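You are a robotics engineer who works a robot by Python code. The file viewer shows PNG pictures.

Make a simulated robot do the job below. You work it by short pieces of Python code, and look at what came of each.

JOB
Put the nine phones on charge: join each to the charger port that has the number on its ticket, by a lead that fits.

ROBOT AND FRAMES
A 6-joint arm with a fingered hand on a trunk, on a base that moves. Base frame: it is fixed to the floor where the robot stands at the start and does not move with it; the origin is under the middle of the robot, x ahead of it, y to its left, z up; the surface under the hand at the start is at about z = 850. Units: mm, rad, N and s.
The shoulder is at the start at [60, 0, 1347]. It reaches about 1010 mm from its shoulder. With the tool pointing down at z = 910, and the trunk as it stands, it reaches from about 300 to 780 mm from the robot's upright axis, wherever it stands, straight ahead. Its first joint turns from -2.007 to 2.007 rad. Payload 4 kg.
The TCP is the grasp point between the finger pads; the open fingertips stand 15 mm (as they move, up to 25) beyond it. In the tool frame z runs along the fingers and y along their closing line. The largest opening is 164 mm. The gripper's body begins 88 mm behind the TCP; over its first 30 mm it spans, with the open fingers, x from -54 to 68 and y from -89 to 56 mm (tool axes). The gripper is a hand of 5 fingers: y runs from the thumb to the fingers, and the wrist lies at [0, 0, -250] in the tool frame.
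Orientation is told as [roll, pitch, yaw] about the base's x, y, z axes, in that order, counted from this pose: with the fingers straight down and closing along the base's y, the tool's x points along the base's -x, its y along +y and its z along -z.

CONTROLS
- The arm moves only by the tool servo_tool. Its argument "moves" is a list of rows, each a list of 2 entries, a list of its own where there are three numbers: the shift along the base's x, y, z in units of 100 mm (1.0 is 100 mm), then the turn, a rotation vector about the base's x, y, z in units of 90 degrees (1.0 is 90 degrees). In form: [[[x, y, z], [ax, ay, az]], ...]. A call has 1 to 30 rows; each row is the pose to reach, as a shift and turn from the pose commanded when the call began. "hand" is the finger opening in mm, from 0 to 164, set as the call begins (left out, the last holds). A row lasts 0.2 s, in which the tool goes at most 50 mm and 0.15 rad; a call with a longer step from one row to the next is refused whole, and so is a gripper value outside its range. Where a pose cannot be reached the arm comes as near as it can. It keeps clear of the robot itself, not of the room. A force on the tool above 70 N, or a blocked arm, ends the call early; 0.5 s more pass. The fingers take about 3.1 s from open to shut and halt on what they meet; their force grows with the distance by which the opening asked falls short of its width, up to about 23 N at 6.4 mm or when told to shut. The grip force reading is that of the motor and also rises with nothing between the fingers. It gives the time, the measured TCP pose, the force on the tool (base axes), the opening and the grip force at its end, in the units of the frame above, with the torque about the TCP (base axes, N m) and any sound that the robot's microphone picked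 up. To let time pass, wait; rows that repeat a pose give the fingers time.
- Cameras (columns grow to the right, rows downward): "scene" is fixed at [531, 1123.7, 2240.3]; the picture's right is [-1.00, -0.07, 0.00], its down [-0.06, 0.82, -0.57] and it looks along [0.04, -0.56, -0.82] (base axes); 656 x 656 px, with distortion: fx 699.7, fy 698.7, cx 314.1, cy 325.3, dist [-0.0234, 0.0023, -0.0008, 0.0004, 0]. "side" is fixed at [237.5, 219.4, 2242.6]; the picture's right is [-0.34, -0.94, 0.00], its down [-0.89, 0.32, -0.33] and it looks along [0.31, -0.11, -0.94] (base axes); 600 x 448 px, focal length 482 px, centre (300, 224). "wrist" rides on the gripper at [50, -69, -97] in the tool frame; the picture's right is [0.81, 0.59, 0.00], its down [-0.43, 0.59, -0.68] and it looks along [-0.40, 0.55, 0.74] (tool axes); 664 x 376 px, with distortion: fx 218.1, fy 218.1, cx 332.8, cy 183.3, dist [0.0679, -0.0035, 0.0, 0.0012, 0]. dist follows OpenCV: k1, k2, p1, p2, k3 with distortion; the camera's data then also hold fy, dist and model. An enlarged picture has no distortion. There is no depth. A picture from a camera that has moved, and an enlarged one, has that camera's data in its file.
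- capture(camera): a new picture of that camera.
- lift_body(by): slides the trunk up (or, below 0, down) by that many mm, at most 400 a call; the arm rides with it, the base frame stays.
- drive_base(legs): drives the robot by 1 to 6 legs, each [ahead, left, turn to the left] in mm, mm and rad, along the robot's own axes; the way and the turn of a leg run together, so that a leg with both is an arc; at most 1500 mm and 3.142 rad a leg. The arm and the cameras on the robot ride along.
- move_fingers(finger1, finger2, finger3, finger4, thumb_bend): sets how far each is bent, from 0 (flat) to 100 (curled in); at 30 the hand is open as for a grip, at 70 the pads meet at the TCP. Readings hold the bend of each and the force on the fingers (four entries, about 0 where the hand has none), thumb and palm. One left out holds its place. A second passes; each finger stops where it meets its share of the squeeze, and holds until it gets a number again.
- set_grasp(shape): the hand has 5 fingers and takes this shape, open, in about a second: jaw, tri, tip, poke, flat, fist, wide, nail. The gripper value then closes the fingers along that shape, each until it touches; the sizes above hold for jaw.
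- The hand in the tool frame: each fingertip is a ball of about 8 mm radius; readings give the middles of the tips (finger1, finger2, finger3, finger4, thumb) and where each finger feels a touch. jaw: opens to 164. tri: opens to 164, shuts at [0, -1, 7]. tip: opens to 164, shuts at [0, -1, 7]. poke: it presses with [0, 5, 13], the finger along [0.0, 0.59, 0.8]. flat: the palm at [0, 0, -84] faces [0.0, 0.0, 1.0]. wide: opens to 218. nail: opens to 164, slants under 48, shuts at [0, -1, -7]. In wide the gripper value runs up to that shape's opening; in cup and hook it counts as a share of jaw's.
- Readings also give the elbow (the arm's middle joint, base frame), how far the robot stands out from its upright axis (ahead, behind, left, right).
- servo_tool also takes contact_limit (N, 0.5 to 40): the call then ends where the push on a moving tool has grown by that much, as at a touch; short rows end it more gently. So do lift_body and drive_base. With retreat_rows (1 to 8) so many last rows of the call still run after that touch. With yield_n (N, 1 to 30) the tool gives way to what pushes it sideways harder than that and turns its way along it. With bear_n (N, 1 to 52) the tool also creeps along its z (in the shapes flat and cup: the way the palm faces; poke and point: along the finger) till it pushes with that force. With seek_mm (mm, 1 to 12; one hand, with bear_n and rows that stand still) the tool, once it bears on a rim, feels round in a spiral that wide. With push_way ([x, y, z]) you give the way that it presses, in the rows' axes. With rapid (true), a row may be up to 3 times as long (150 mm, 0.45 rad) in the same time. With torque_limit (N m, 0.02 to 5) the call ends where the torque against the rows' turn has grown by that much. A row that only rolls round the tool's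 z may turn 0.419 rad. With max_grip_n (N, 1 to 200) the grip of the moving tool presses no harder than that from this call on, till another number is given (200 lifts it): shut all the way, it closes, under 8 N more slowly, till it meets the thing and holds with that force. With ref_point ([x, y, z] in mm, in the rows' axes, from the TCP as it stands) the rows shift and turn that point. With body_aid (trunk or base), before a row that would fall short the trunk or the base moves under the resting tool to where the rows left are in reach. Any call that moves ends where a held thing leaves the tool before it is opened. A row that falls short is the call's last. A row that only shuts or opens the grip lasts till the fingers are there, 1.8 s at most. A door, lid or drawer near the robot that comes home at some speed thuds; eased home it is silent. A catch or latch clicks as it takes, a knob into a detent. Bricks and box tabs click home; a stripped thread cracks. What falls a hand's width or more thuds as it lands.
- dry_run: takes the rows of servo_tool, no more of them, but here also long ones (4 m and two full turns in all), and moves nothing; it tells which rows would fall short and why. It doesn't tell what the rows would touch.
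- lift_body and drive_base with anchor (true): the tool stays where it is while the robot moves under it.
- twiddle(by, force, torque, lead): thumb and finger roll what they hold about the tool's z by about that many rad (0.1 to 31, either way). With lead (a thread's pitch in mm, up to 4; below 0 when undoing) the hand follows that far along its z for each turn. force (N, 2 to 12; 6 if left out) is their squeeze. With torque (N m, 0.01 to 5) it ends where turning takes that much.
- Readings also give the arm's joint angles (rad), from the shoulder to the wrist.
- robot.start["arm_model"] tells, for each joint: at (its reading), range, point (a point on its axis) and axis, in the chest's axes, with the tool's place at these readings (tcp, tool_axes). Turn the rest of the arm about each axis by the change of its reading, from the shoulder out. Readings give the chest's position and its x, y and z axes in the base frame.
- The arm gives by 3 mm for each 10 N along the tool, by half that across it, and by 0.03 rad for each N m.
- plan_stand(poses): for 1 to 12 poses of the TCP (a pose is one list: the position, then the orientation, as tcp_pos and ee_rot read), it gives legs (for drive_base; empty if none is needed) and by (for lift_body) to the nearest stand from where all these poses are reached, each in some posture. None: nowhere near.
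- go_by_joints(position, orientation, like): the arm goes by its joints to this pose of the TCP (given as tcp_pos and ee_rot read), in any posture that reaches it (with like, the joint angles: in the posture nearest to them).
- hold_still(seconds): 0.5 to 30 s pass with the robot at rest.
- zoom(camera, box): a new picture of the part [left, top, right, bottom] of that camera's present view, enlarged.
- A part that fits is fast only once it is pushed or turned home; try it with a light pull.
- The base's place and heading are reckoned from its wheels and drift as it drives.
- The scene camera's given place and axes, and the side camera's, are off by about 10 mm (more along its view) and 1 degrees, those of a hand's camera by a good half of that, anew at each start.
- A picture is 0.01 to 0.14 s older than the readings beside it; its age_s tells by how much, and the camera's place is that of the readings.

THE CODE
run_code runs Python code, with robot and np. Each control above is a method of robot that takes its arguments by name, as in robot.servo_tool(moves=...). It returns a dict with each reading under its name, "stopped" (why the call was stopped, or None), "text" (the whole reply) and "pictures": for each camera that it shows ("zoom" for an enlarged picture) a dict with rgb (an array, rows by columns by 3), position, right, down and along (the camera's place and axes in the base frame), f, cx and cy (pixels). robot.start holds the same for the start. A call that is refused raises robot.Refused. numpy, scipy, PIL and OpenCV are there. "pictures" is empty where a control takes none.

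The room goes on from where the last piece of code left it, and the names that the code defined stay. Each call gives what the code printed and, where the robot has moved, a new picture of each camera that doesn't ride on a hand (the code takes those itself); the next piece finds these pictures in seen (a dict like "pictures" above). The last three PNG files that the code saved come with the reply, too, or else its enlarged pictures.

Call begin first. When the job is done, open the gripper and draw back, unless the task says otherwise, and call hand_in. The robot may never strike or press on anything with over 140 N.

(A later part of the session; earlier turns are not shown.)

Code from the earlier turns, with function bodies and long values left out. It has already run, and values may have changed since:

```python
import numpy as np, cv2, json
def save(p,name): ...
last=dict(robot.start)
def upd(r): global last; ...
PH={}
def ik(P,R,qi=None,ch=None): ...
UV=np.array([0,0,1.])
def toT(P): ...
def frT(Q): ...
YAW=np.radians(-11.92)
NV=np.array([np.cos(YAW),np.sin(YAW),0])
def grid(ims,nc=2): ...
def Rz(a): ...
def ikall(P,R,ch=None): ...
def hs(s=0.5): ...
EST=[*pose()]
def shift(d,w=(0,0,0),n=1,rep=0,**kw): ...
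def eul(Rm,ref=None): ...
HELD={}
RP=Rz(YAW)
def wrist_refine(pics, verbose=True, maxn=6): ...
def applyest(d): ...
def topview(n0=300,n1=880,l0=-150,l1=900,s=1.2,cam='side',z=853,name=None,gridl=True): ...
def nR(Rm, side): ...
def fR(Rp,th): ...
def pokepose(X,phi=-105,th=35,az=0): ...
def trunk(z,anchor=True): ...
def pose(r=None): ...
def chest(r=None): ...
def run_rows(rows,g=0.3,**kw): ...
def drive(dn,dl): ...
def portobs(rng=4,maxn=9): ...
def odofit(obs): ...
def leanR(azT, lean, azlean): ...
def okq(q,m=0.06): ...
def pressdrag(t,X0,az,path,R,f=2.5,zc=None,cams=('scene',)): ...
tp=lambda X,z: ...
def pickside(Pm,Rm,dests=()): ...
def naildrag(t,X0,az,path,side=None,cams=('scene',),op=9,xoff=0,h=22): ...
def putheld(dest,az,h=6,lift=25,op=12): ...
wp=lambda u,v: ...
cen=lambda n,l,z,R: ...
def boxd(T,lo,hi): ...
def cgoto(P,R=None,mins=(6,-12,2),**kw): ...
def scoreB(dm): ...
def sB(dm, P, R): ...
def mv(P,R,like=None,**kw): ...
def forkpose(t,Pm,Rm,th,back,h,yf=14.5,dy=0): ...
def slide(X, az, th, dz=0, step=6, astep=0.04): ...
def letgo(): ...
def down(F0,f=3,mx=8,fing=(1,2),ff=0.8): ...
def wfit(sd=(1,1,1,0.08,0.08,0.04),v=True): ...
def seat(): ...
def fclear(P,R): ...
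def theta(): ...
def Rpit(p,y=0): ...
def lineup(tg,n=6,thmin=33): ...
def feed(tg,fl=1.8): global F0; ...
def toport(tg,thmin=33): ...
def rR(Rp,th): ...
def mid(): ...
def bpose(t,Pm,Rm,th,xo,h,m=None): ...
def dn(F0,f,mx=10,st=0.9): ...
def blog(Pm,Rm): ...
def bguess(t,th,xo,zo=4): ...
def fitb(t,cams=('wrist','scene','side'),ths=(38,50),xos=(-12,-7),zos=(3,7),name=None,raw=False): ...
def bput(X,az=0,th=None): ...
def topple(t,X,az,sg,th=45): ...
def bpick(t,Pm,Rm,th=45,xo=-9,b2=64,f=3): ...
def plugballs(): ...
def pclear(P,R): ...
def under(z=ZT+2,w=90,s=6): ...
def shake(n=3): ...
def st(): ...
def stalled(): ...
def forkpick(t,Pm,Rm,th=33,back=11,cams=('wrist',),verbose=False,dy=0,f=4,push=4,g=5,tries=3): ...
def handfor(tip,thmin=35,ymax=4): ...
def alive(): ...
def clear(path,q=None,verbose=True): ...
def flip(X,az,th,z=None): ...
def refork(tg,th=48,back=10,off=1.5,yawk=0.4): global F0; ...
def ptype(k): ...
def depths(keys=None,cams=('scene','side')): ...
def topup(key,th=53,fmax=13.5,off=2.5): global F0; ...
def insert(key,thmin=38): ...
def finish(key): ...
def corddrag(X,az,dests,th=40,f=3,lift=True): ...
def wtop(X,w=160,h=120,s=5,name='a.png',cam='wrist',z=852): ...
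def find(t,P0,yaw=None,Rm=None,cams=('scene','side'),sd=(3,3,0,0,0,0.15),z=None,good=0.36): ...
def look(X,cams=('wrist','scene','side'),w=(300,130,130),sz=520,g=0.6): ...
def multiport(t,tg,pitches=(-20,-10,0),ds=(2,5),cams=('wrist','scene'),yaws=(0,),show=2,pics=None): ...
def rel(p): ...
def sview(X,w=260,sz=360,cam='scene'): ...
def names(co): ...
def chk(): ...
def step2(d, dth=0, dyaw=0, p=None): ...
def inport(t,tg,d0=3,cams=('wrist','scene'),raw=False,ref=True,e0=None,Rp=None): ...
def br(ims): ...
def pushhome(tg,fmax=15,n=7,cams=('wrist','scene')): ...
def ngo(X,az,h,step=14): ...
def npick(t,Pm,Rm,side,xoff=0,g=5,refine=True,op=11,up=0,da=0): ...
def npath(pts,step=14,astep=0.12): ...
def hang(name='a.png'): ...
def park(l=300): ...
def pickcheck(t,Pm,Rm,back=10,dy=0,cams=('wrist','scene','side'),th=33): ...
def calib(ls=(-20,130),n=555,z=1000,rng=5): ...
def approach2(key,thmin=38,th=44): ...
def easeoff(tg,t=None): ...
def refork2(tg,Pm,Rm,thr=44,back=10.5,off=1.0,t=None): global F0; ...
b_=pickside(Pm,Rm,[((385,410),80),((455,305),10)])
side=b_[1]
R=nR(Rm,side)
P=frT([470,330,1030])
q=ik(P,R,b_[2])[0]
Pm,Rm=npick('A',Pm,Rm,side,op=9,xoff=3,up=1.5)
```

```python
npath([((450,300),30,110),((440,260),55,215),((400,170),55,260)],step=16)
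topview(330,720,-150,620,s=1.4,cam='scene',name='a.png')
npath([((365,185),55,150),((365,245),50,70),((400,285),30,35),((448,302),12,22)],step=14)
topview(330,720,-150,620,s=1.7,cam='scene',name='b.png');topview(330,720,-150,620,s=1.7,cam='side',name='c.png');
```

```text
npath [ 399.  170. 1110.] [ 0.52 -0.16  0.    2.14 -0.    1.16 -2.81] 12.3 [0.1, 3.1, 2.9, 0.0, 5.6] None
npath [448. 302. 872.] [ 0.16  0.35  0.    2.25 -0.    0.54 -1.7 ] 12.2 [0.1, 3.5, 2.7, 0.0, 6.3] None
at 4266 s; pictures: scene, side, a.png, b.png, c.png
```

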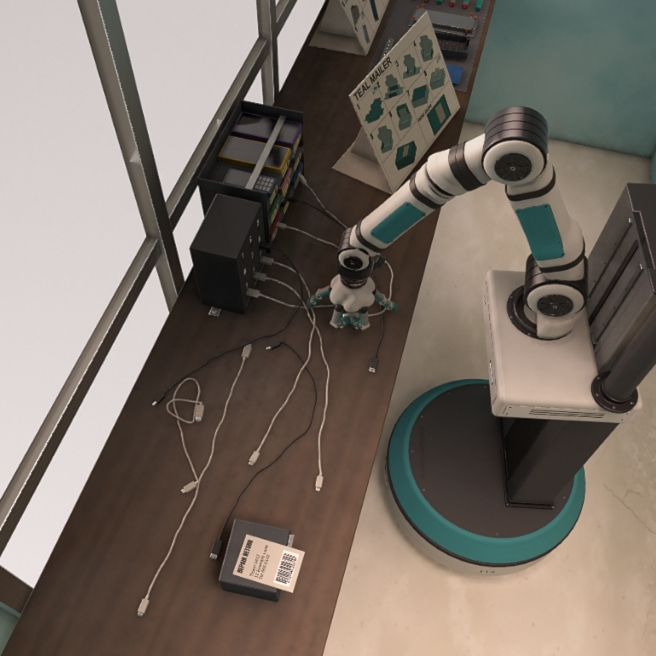

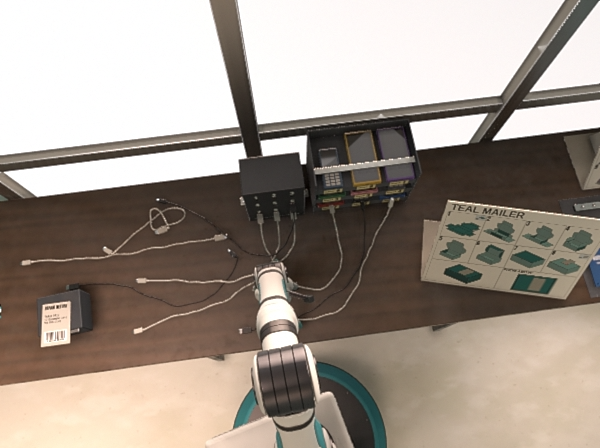

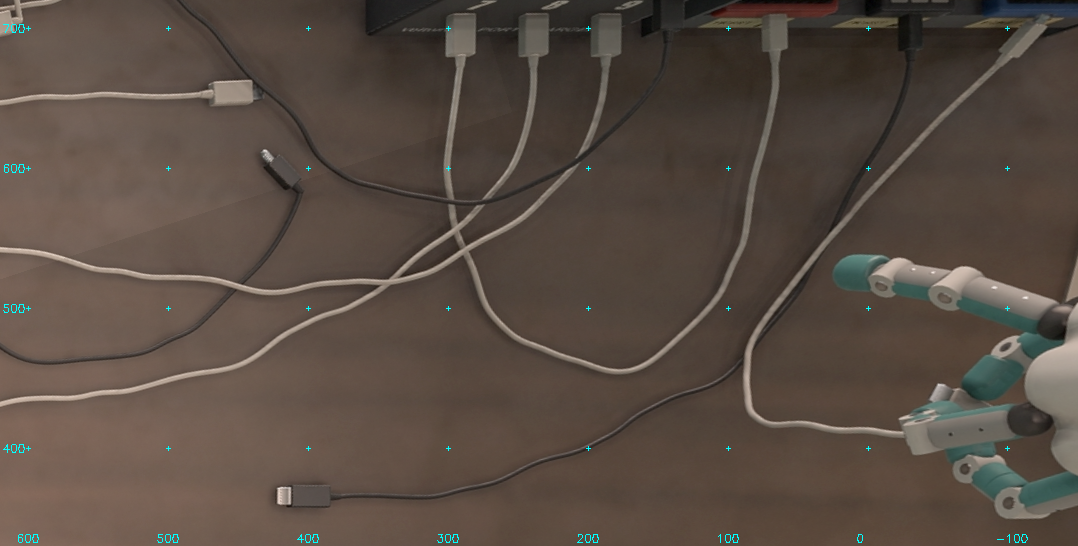

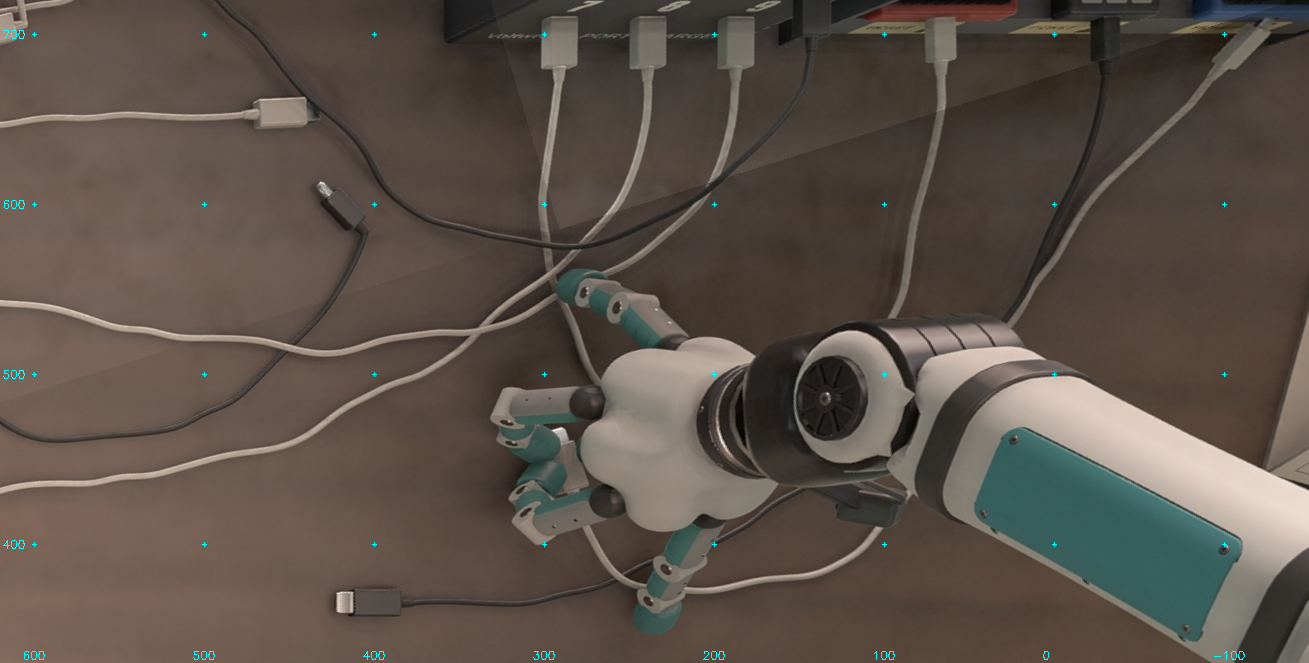

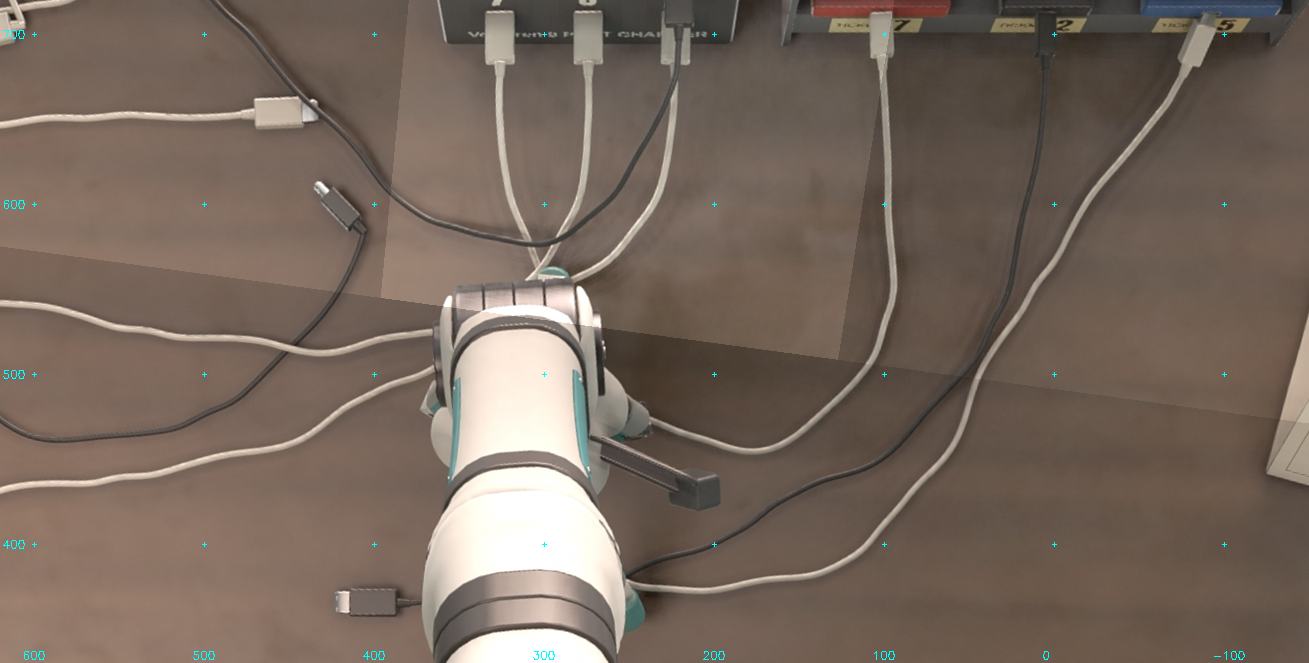

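```python
npath([((430,260),25,130),((440,120),25,290),((470,-15),10,345)],step=16)
topview(330,720,-200,420,s=1.4,cam='scene',name='a.png')
npath([((420,-15),10,270),((370,40),20,190),((365,130),35,100),((385,200),40,40),((410,240),40,22)],step=14)
topview(330,720,-200,520,s=1.7,cam='scene',name='b.png');topview(330,720,-200,520,s=1.7,cam='side',name='c.png');
```

```text
ik [ 470.  -15. 1195.] [ 0.83  0.2   0.    1.53 -0.    1.41 -2.34] 1.650046883345473e-13
Traceback (most recent call last):
  File "code309", line 1, in <module>
    npath([((430,260),25,130),((440,120),25,290),((470,-15),10,345)],step=16)
    ~~~~~^^^^^^^^^^^^^^^^^^^^^^^^^^^^^^^^^^^^^^^^^^^^^^^^^^^^^^^^^^^^^^^^^^^^
  File "code280", line 11, in npath
    if e>0.5 or not okq(q,0.01): print('ik',toT(P).round(),q.round(2),e);raise RuntimeError('reach')
                                                                         ^^^^^^^^^^^^^^^^^^^^^^^^^^^
RuntimeError: reach
at 4266 s; pictures: none, as the robot has not moved
```

```python
npath([((430,260),25,130),((435,120),25,280),((450,-15),10,315)],step=16)
topview(330,720,-200,420,s=1.4,cam='scene',name='a.png')
npath([((410,-15),10,255),((370,40),20,185),((365,130),35,100),((385,200),40,40),((410,240),40,22)],step=14)
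topview(330,720,-200,520,s=1.7,cam='scene',name='b.png');topview(330,720,-200,520,s=1.7,cam='side',name='c.png');
```

```text
npath [ 451.  -15. 1165.] [ 0.85  0.16  0.    1.65  0.    1.33 -2.37] 11.7 [0.0, 3.7, 1.8, 0.1, 5.5] None
npath [410. 240. 872.] [ 0.33  0.28  0.    2.36  0.02  0.5  -2.38] 11.7 [0.1, 3.9, 2.1, 0.0, 5.6] None
at 4282 s; pictures: scene, side, a.png, b.png, c.png
```

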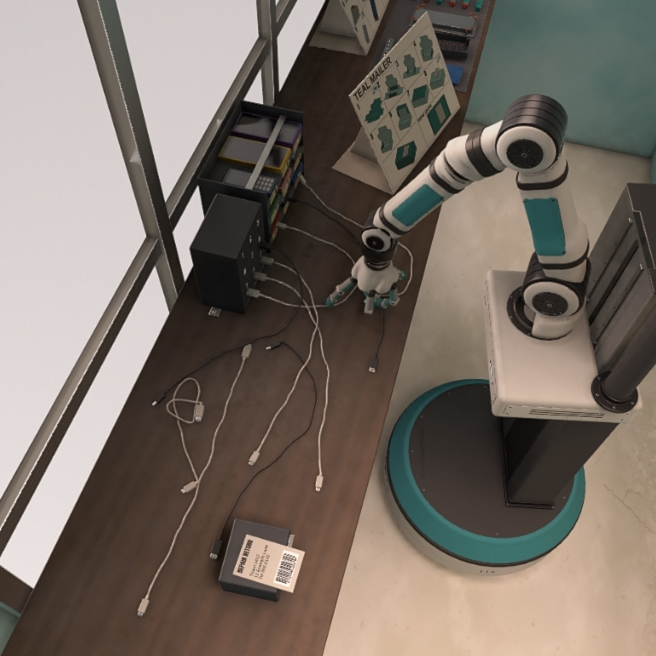

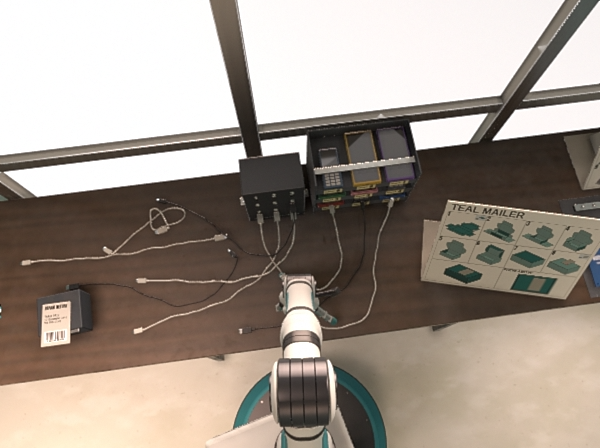

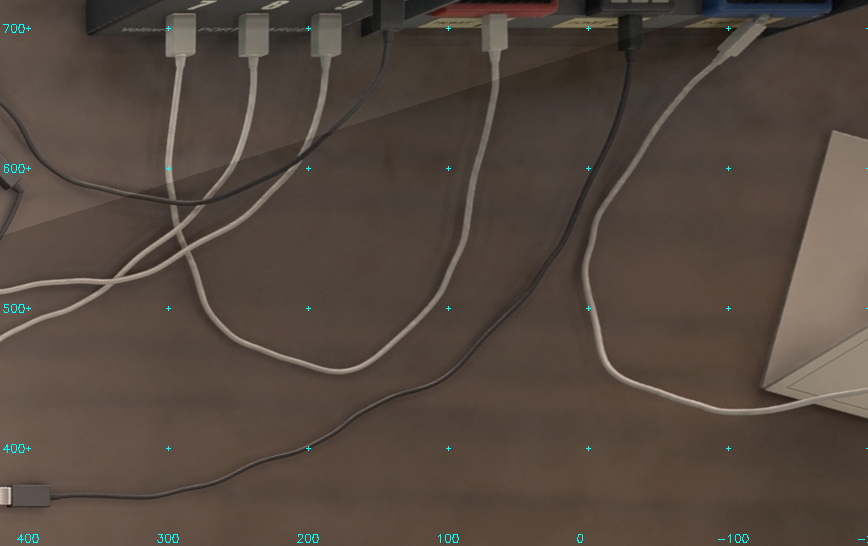

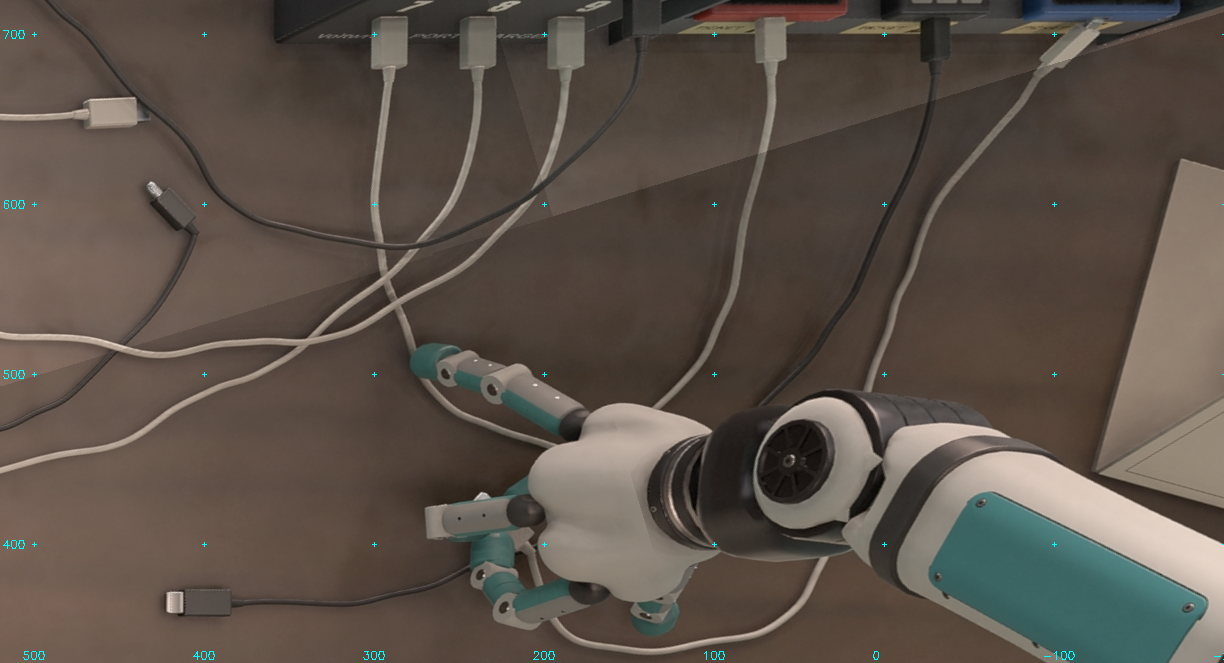

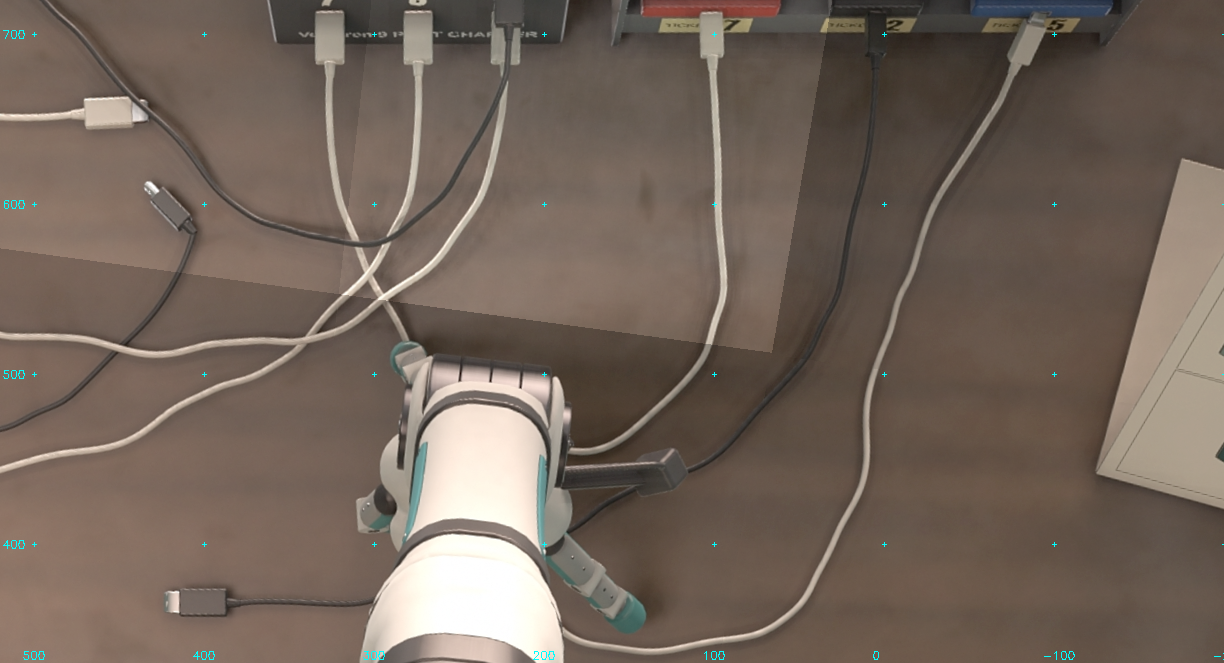

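```python
npath([((425,268),38,22)])
putheld((438,284),32,h=1.5,lift=22)
cgoto(EST[0]+[0,0,50],step=20);upd(robot.set_grasp(shape='tri'));shift([0,0,0],rep=0,hand=45,max_grip_n=5)
tg=PH[5];R=fR(RP@Rz(np.radians(-2)),56);P=tg+frT([-95,40,50]);q=min(ikall(P,R),key=lambda q:abs(q[4]+1.5));print(q.round(2))
mv(frT([520,80,1000]),fR(RP,45),like=ik(frT([520,80,1000]),fR(RP,45),q)[0]);cgoto(P,R,step=20)
cgoto(tg+frT([-45,8,10]),R,step=12,mins=(6,0,0));hs();applyest(wrist_refine(None,True))
res,ims=multiport('C',tg,pitches=(-45,-35,-25),ds=(1.0,),yaws=(-20,),cams=('wrist','scene'),show=1)
save(grid(br(ims)),'a.png');save(np.hstack(look(tg-28*NV-15*UV,w=(376,500,500))),'b.png')
```

```text
npath [425. 267. 873.] [ 0.25  0.3   0.    2.32  0.    0.52 -2.26] 11.7 [0.0, 3.8, 2.1, 0.0, 5.7] None
[ 0.95  0.54  0.    2.04 -1.14 -0.62 -2.52]
ports [('p', 4), ('p', 9), ('p', 3)] corr [-0.64  2.05  0.04] [ 0.6 -0.4 -3.1] res [ 0.  0. -0.  0.  0. -0.]
-45 1.0 tip [0.6 0.3 0.3] [ 20.7 -46.2 -21.2] 0.43
-35 1.0 tip [1.4 0.4 0.1] [ 16.1 -44.1 -19.8] 0.36
-25 1.0 tip [0.1 0.2 0.3] [ -5.8 -28.1 -14. ] 0.2
at 4304 s; pictures: scene, side, a.png, b.png
```

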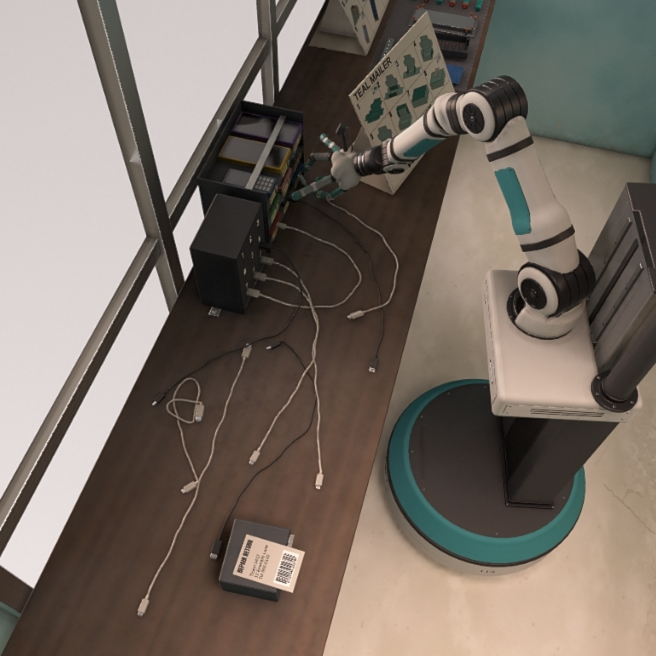

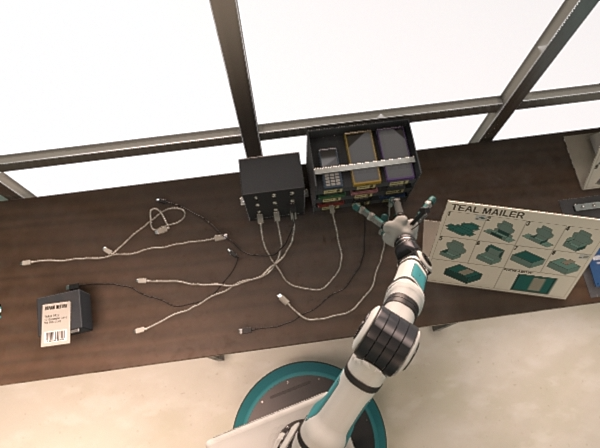

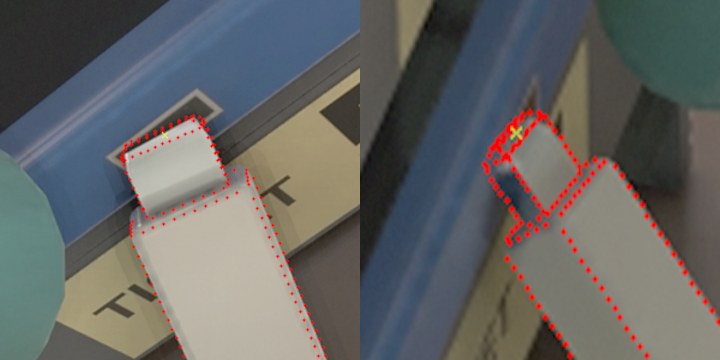

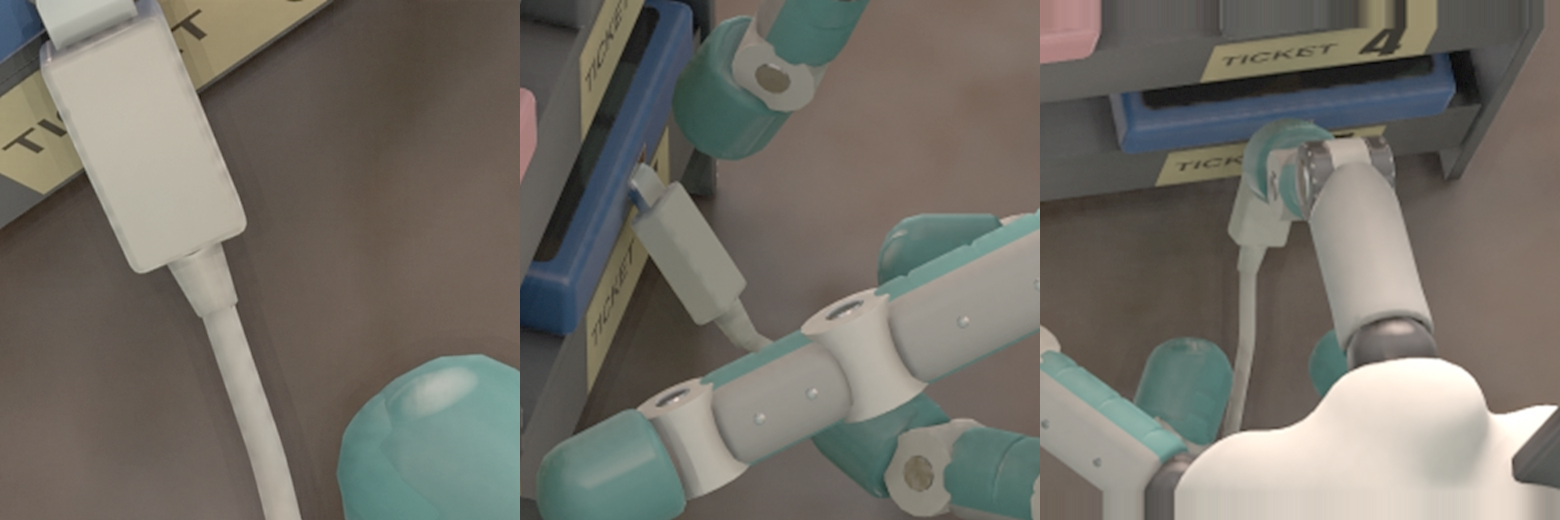

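```python
cgoto(tg+frT([-75,14,15]),fR(RP@Rz(np.radians(-6)),42),step=12,mins=(6,0,0));hs()
s_=wtop((630,-60),name=None,z=872,cam='side',w=120,h=120);s2=wtop((630,-60),name=None,z=872,cam='wrist',w=120,h=120);s3=wtop((630,-60),name=None,z=872,cam='scene',w=120,h=120)
save(np.hstack([s_,s2,s3]),'a.png')
```

```text
at 4306 s; pictures: scene, side, a.png
```

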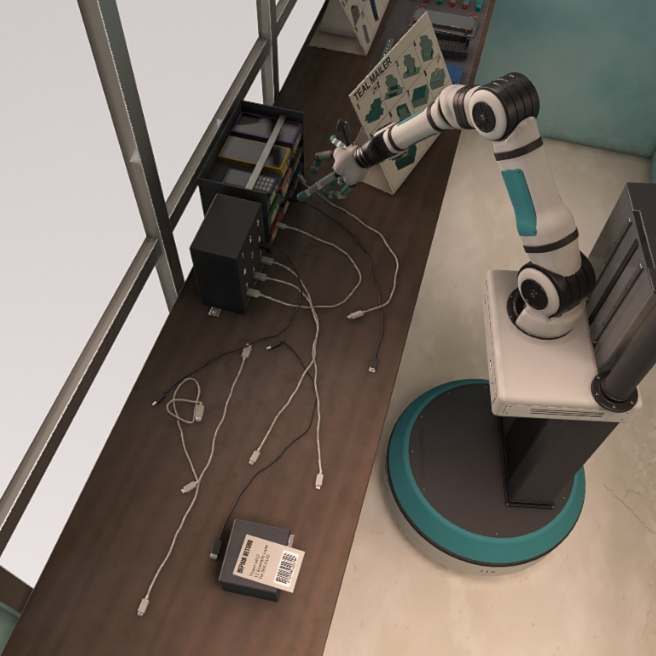

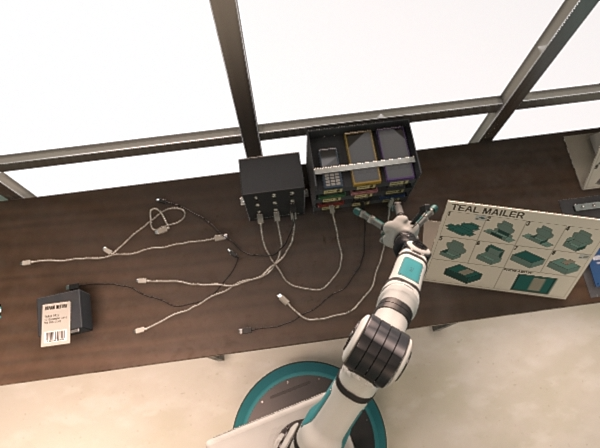

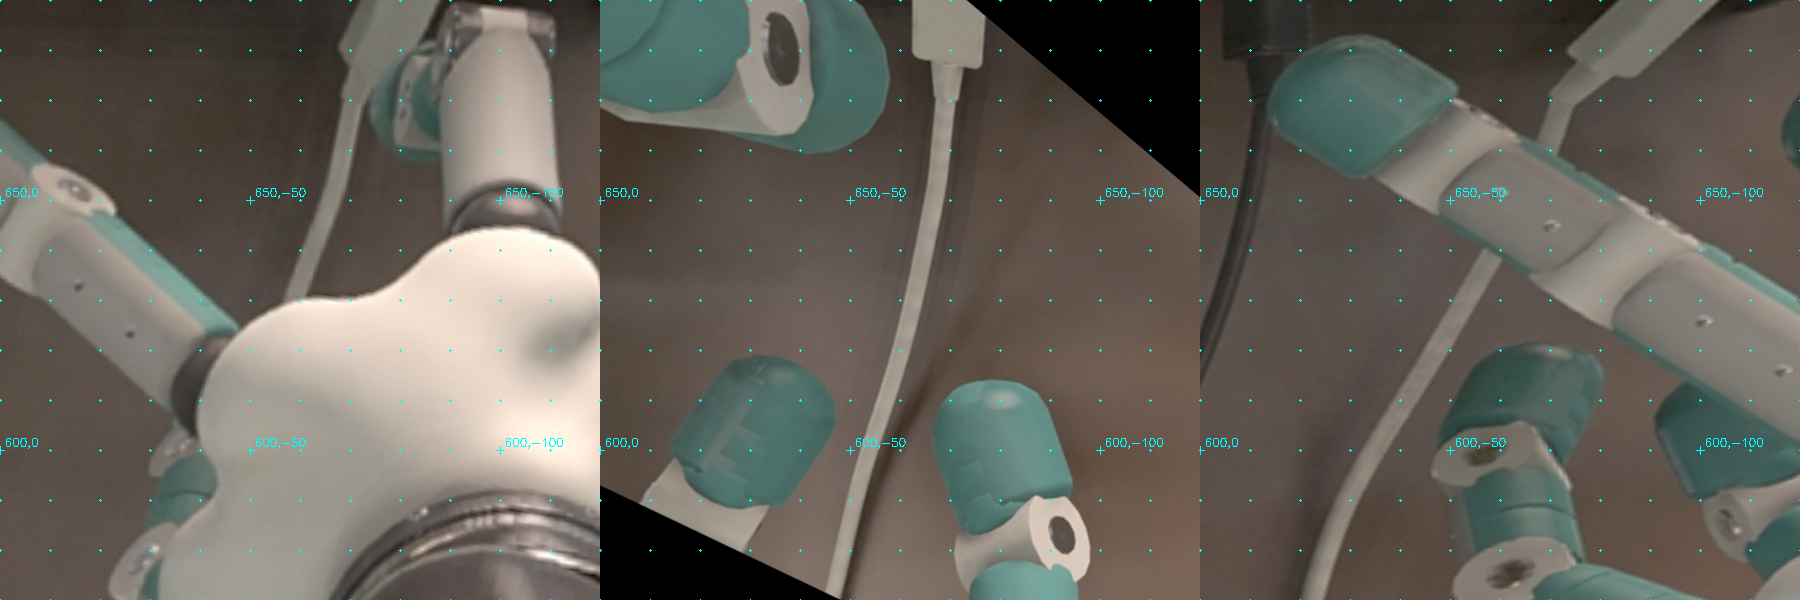

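```python
corddrag((620,-57),-10,[(535,-48)])
cgoto(EST[0]+frT([15,0,12]),step=15);hs()
wtop((590,-55));topview(300,720,-200,520,s=1.7,cam='scene',name='b.png');
```

```text
[23.0, 70.0, 69.0, 23.0, 66.0] [[8.2, 9.7, 3.6], [-8.4, 8.0, 3.8]] [0.4, -11.8, 4.1] [1.9, 1.5] 4.5 16.5
    [23.0, 71.0, 71.0, 23.0, 67.0] [[8.7, 6.1, 4.0], [-7.3, 5.9, 3.4]] [-0.4, -9.8, 3.8] [1.8, 1.3] 5.3 13.4
at 4337 s; pictures: scene, side, a.png, b.png
```

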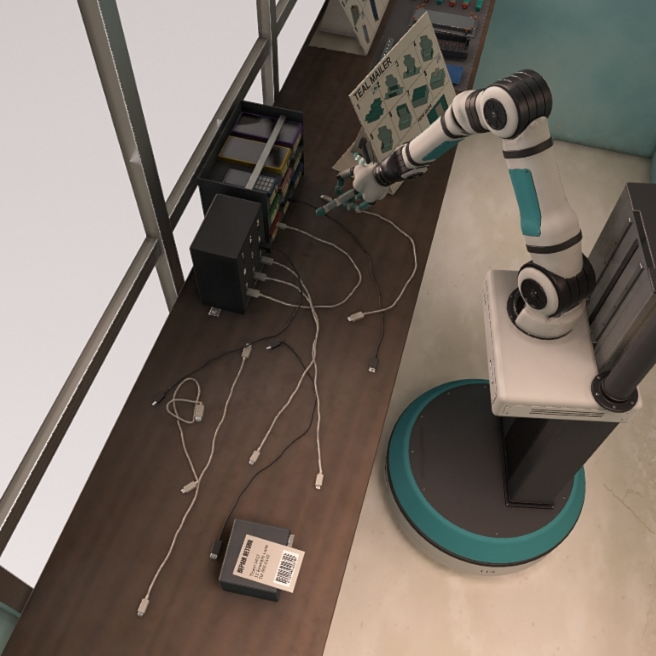

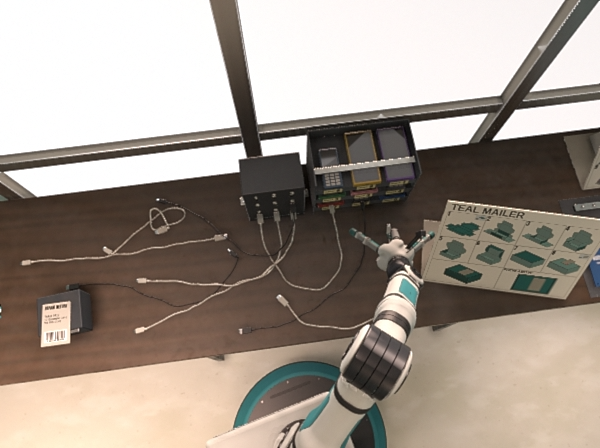

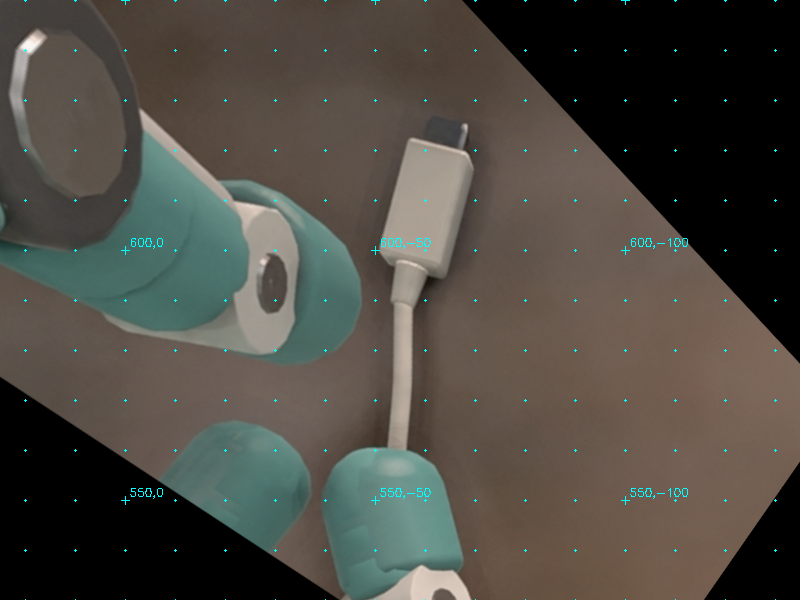

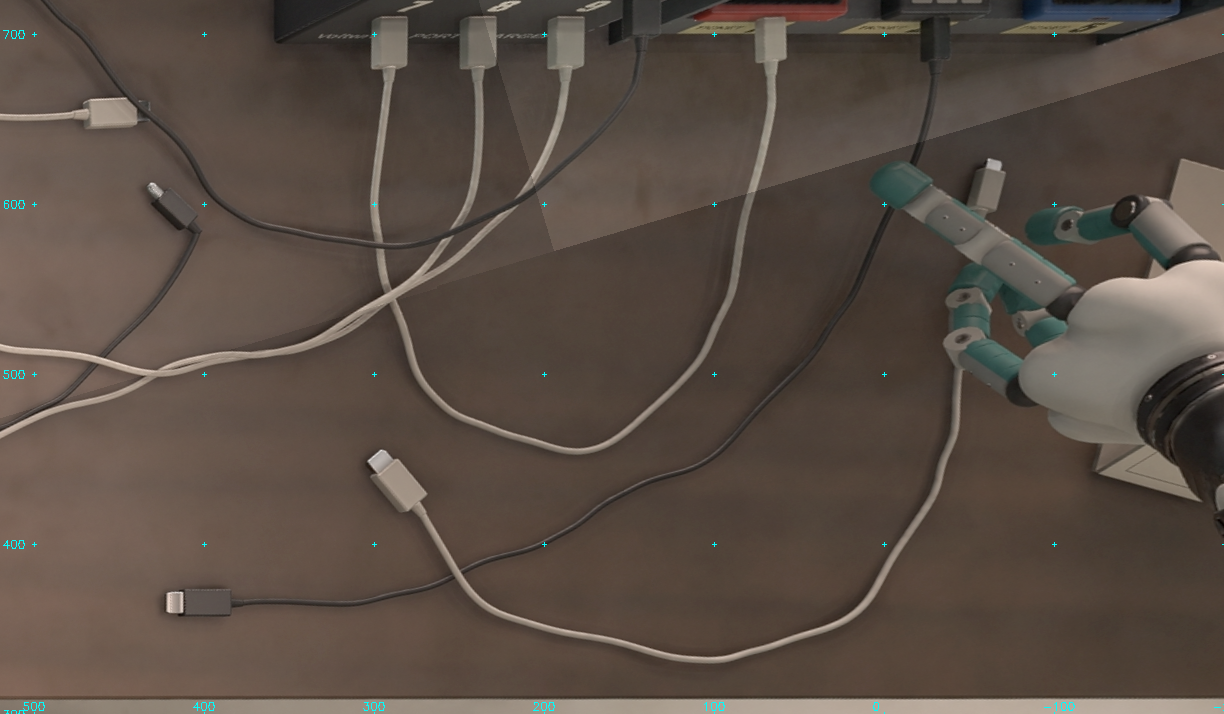

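```python
Pm,Rm,ims=find('C',frT([608,-60,854]),yaw=YAW+np.radians(-14),cams=('wrist',),sd=(3,3,0,0,0,0.1))
Pm,Rm=pickcheck('C',Pm,Rm,dy=5,back=9.5)
if stalled():
    ok,ims=approach2(('p',5));save(grid(br(ims)),'b.png')
```

```text
find C [607.3  -60.87 853.5 ] [  0.    0.  -14.3] 0.46 2
find C [608.44 -61.45 853.5 ] [  0.   0. -15.] 0.53 2
b [70.0, 69.0, 67.0] f [0.8, 0.9, 0.0] tips [[-12.9, -8.1, 3.9], [-14.4, 6.7, 4.3], [-0.6, 0.2, 14.0]] touch [[-12.3, -2.5, -0.4], [-12.3, 0.6, 0.4], None] F [-0.5 -0.1 -0. ]
    [23.0, 70.0, 69.0, 24.0, 67.0] [[7.6, 8.0, 5.3], [-7.3, 8.0, 4.8]] [0.4, -8.3, 3.8] [0.8, 0.9] 5.0 12.2
stalled True
    [23.0, 70.0, 70.0, 24.0, 67.0] [[7.6, 8.0, 5.3], [-7.3, 8.0, 4.8]] [0.4, -8.3, 3.8] [0.9, 1.2] 4.9 12.0
[0.37, 0.35, 0.33]
held [-2.8 -5.8 22.7] rear [-0.6  3.3 15.2] theta 39.7 rel rpy [21.3  0.  10.4] world [22.5  6.9  0.4] 0.39
   fingers behind face 10.1, above axis 4.1, side -2.7 [0.9, 1.2]
    [23.0, 70.0, 70.0, 24.0, 67.0] [[7.6, 8.0, 5.3], [-7.3, 8.0, 4.8]] [0.4, -8.3, 3.8] [1.0, 1.1] 4.7 12.0
ports [('p', 5), ('p', 9), ('p', 3)] corr [-0.    1.01  1.76] [ 0.1 -0.6 -3.1] res [ 0.   0.  -0.   0.1  0.  -0. ]
[0.4, 0.38, 0.38]
held [-3.2 -5.1 23.3] rear [-1.7  4.4 16.1] theta 37.2 rel rpy [-4.7  0.   6.9] world [-5.7 -6.9  6.8] 0.41
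   fingers behind face 9.7, above axis 6.6, side 1.3 [1.0, 1.1]
tip [-15.72  -0.78  -0.31] rpy [ 1.9 -0.3  3.9] sc 0.4 held [-3.1 -5.3 23.1]
held [-3.1 -5.3 23.1] rear [-1.5  4.  15.8] theta 38.0 rel rpy [-2.6  0.   7.8] world [ 1.9 -0.3  3.9] 0
   fingers behind face 9.9, above axis 6.0, side 0.6 [1.0, 1.1]
tip [-5.15  0.58 -0.44] rpy [2.2 0.4 4.6] sc 0.45 held [-3.2 -5.4 23.2]
tip [-3.88  0.03  0.18] rpy [2.2 0.7 4.5] sc 0.44 held [-3.  -5.5 22.8]
[3.9 0.  0. ] F [-1.8 -0.6  0.3] [0.1, 1.1, 1.3, 1.6, 0.1] [] 
[1.3 0.  0. ] F [-3.8 -0.7  0.3] [0.1, 1.3, 1.3, 2.8, 0.0] [] 
  in port: tip [-0.3  0.1 -0.5] rpy [2.  3.6 5.4] [0.37, 0.37, 0.36, np.float64(0.21), 0.36] rear [-1.1  4.1 15.3]
entered False
    [23.0, 70.0, 70.0, 24.0, 67.0] [[7.6, 8.0, 5.3], [-6.9, 8.3, 4.8]] [0.4, -8.3, 3.8] [1.3, 1.3] 5.2 12.0
at 4401 s; pictures: scene, side, a.png, b.png
```

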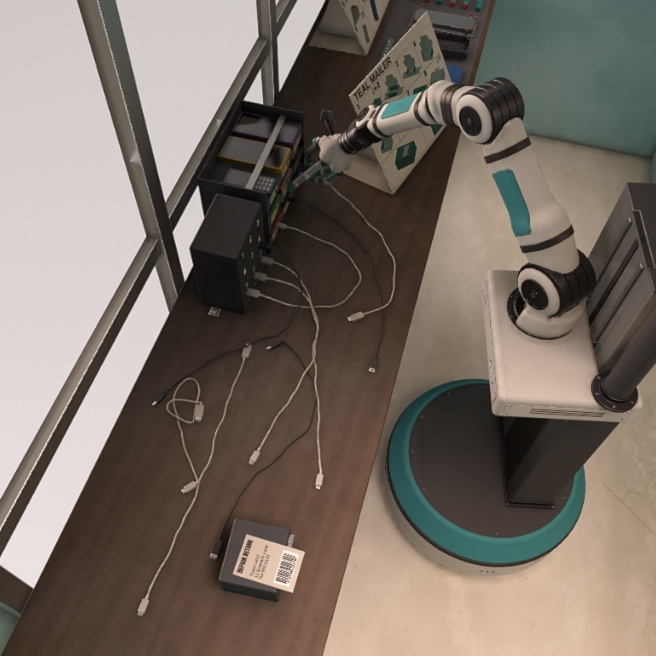

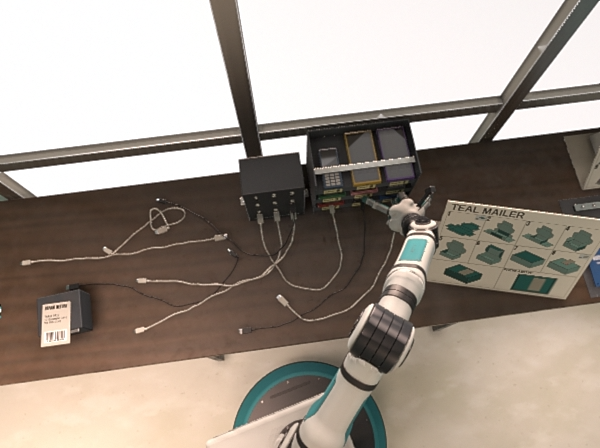

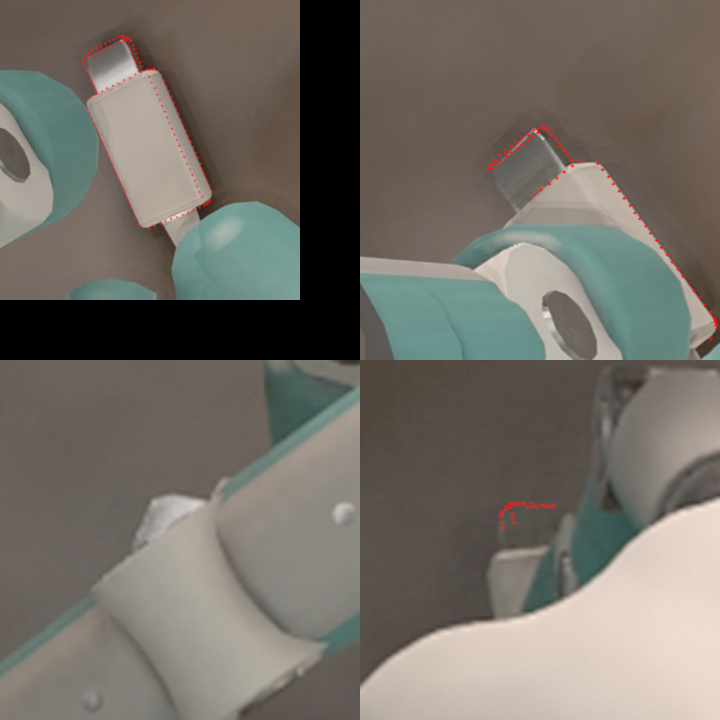

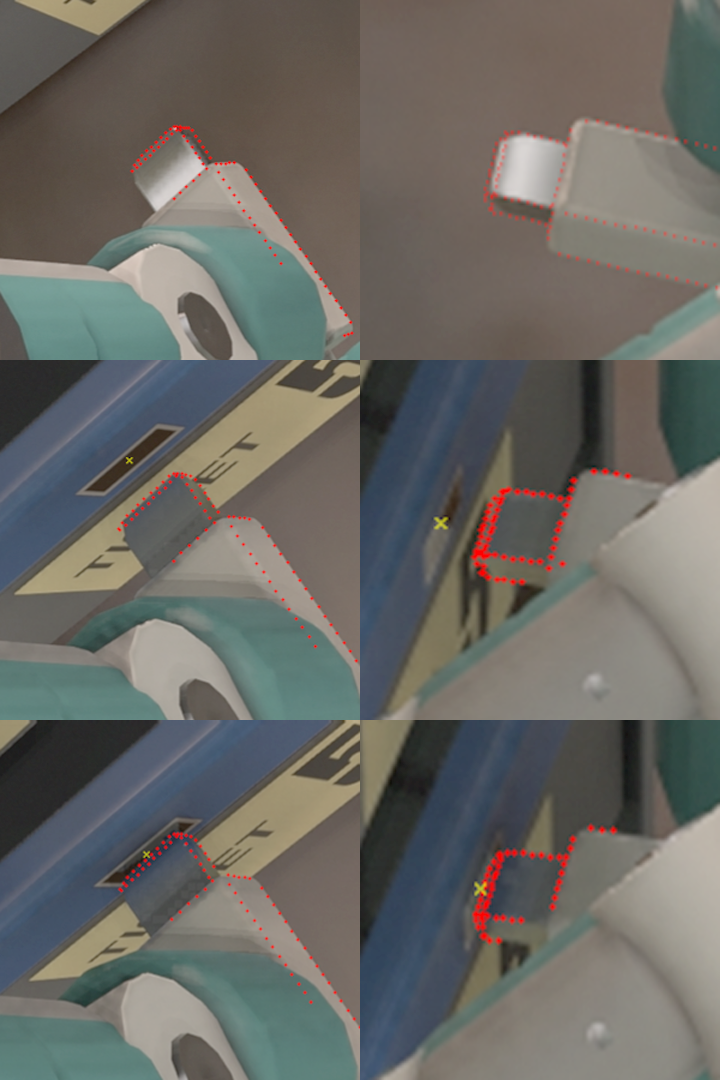

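```python
print('now',np.round(clear([(EST[0],EST[1])],verbose=False),1),[rel(p) for p in last['fingertips']],last['touch'][3] and rel(last['touch'][3]))
shift(frT([-7,0,0]),n=2,rep=1,g=0.1);hs()
for thmin in(42,46,50,54):
    for ym in(0,2,4):
        P,R,Rp=handfor(tg+1*NV,thmin,ym);P2,R2,_=handfor(tg+9*NV,thmin,ym)
        print(thmin,ym,np.round(clear([(P,R)],verbose=False)),np.round(clear([(P2,R2)],verbose=False)),eul(Rp).round(1),(toT(P+R@np.array(last['fingertips'][3]))-toT(tg)).round())
save(np.hstack(look(tg+frT([-8,100,20]),w=(376,500,500))),'b.png')
```

```text
now [30.7 48.8 -3.7] [array([ -17.8, -100.7,   27. ]), array([-40.8, -11.1,   6.6]), array([-40.4,   3.4,   7.4]), array([-6. , 86.9, 35.8]), array([-28.4,  -5.2,  18. ])] [ 2.4 91.9 36.2]
42 0 [27. 47.  3.] [32. 47. -5.] [-0.  -0.3  9.1] [-12.  86.  33.]
42 2 [29. 47. -0.] [35. 47. -8.] [-0.  -0.3  7.1] [-9. 87. 33.]
42 4 [31. 47. -3.] [ 36.  47. -10.] [-0.  -0.3  5.1] [-6. 87. 33.]
46 0 [25. 44.  5.] [29. 44. -3.] [-0.7 -4.2  9.1] [-15.  86.  32.]
46 2 [27. 44.  2.] [33. 44. -6.] [-0.5 -4.2  7.1] [-12.  87.  32.]
46 4 [29. 44. -1.] [34. 44. -9.] [-0.4 -4.2  5.1] [-9. 87. 33.]
50 0 [24. 40.  7.] [27. 40. -1.] [-1.3 -8.2  9.1] [-17.  86.  31.]
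50 2 [26. 40.  4.] [32. 40. -4.] [-1.  -8.2  7.1] [-14.  87.  31.]
50 4 [28. 40.  1.] [33. 40. -7.] [-0.7 -8.2  5.1] [-11.  87.  32.]
54 0 [23. 36.  9.] [26. 36.  1.] [ -2.  -12.1   9.3] [-19.  86.  30.]
54 2 [25. 36.  6.] [30. 36. -2.] [ -1.5 -12.2   7.2] [-16.  87.  30.]
54 4 [27. 35.  3.] [33. 35. -5.] [ -1.1 -12.2   5.2] [-13.  87.  31.]
at 4407 s; pictures: scene, side, b.png
```

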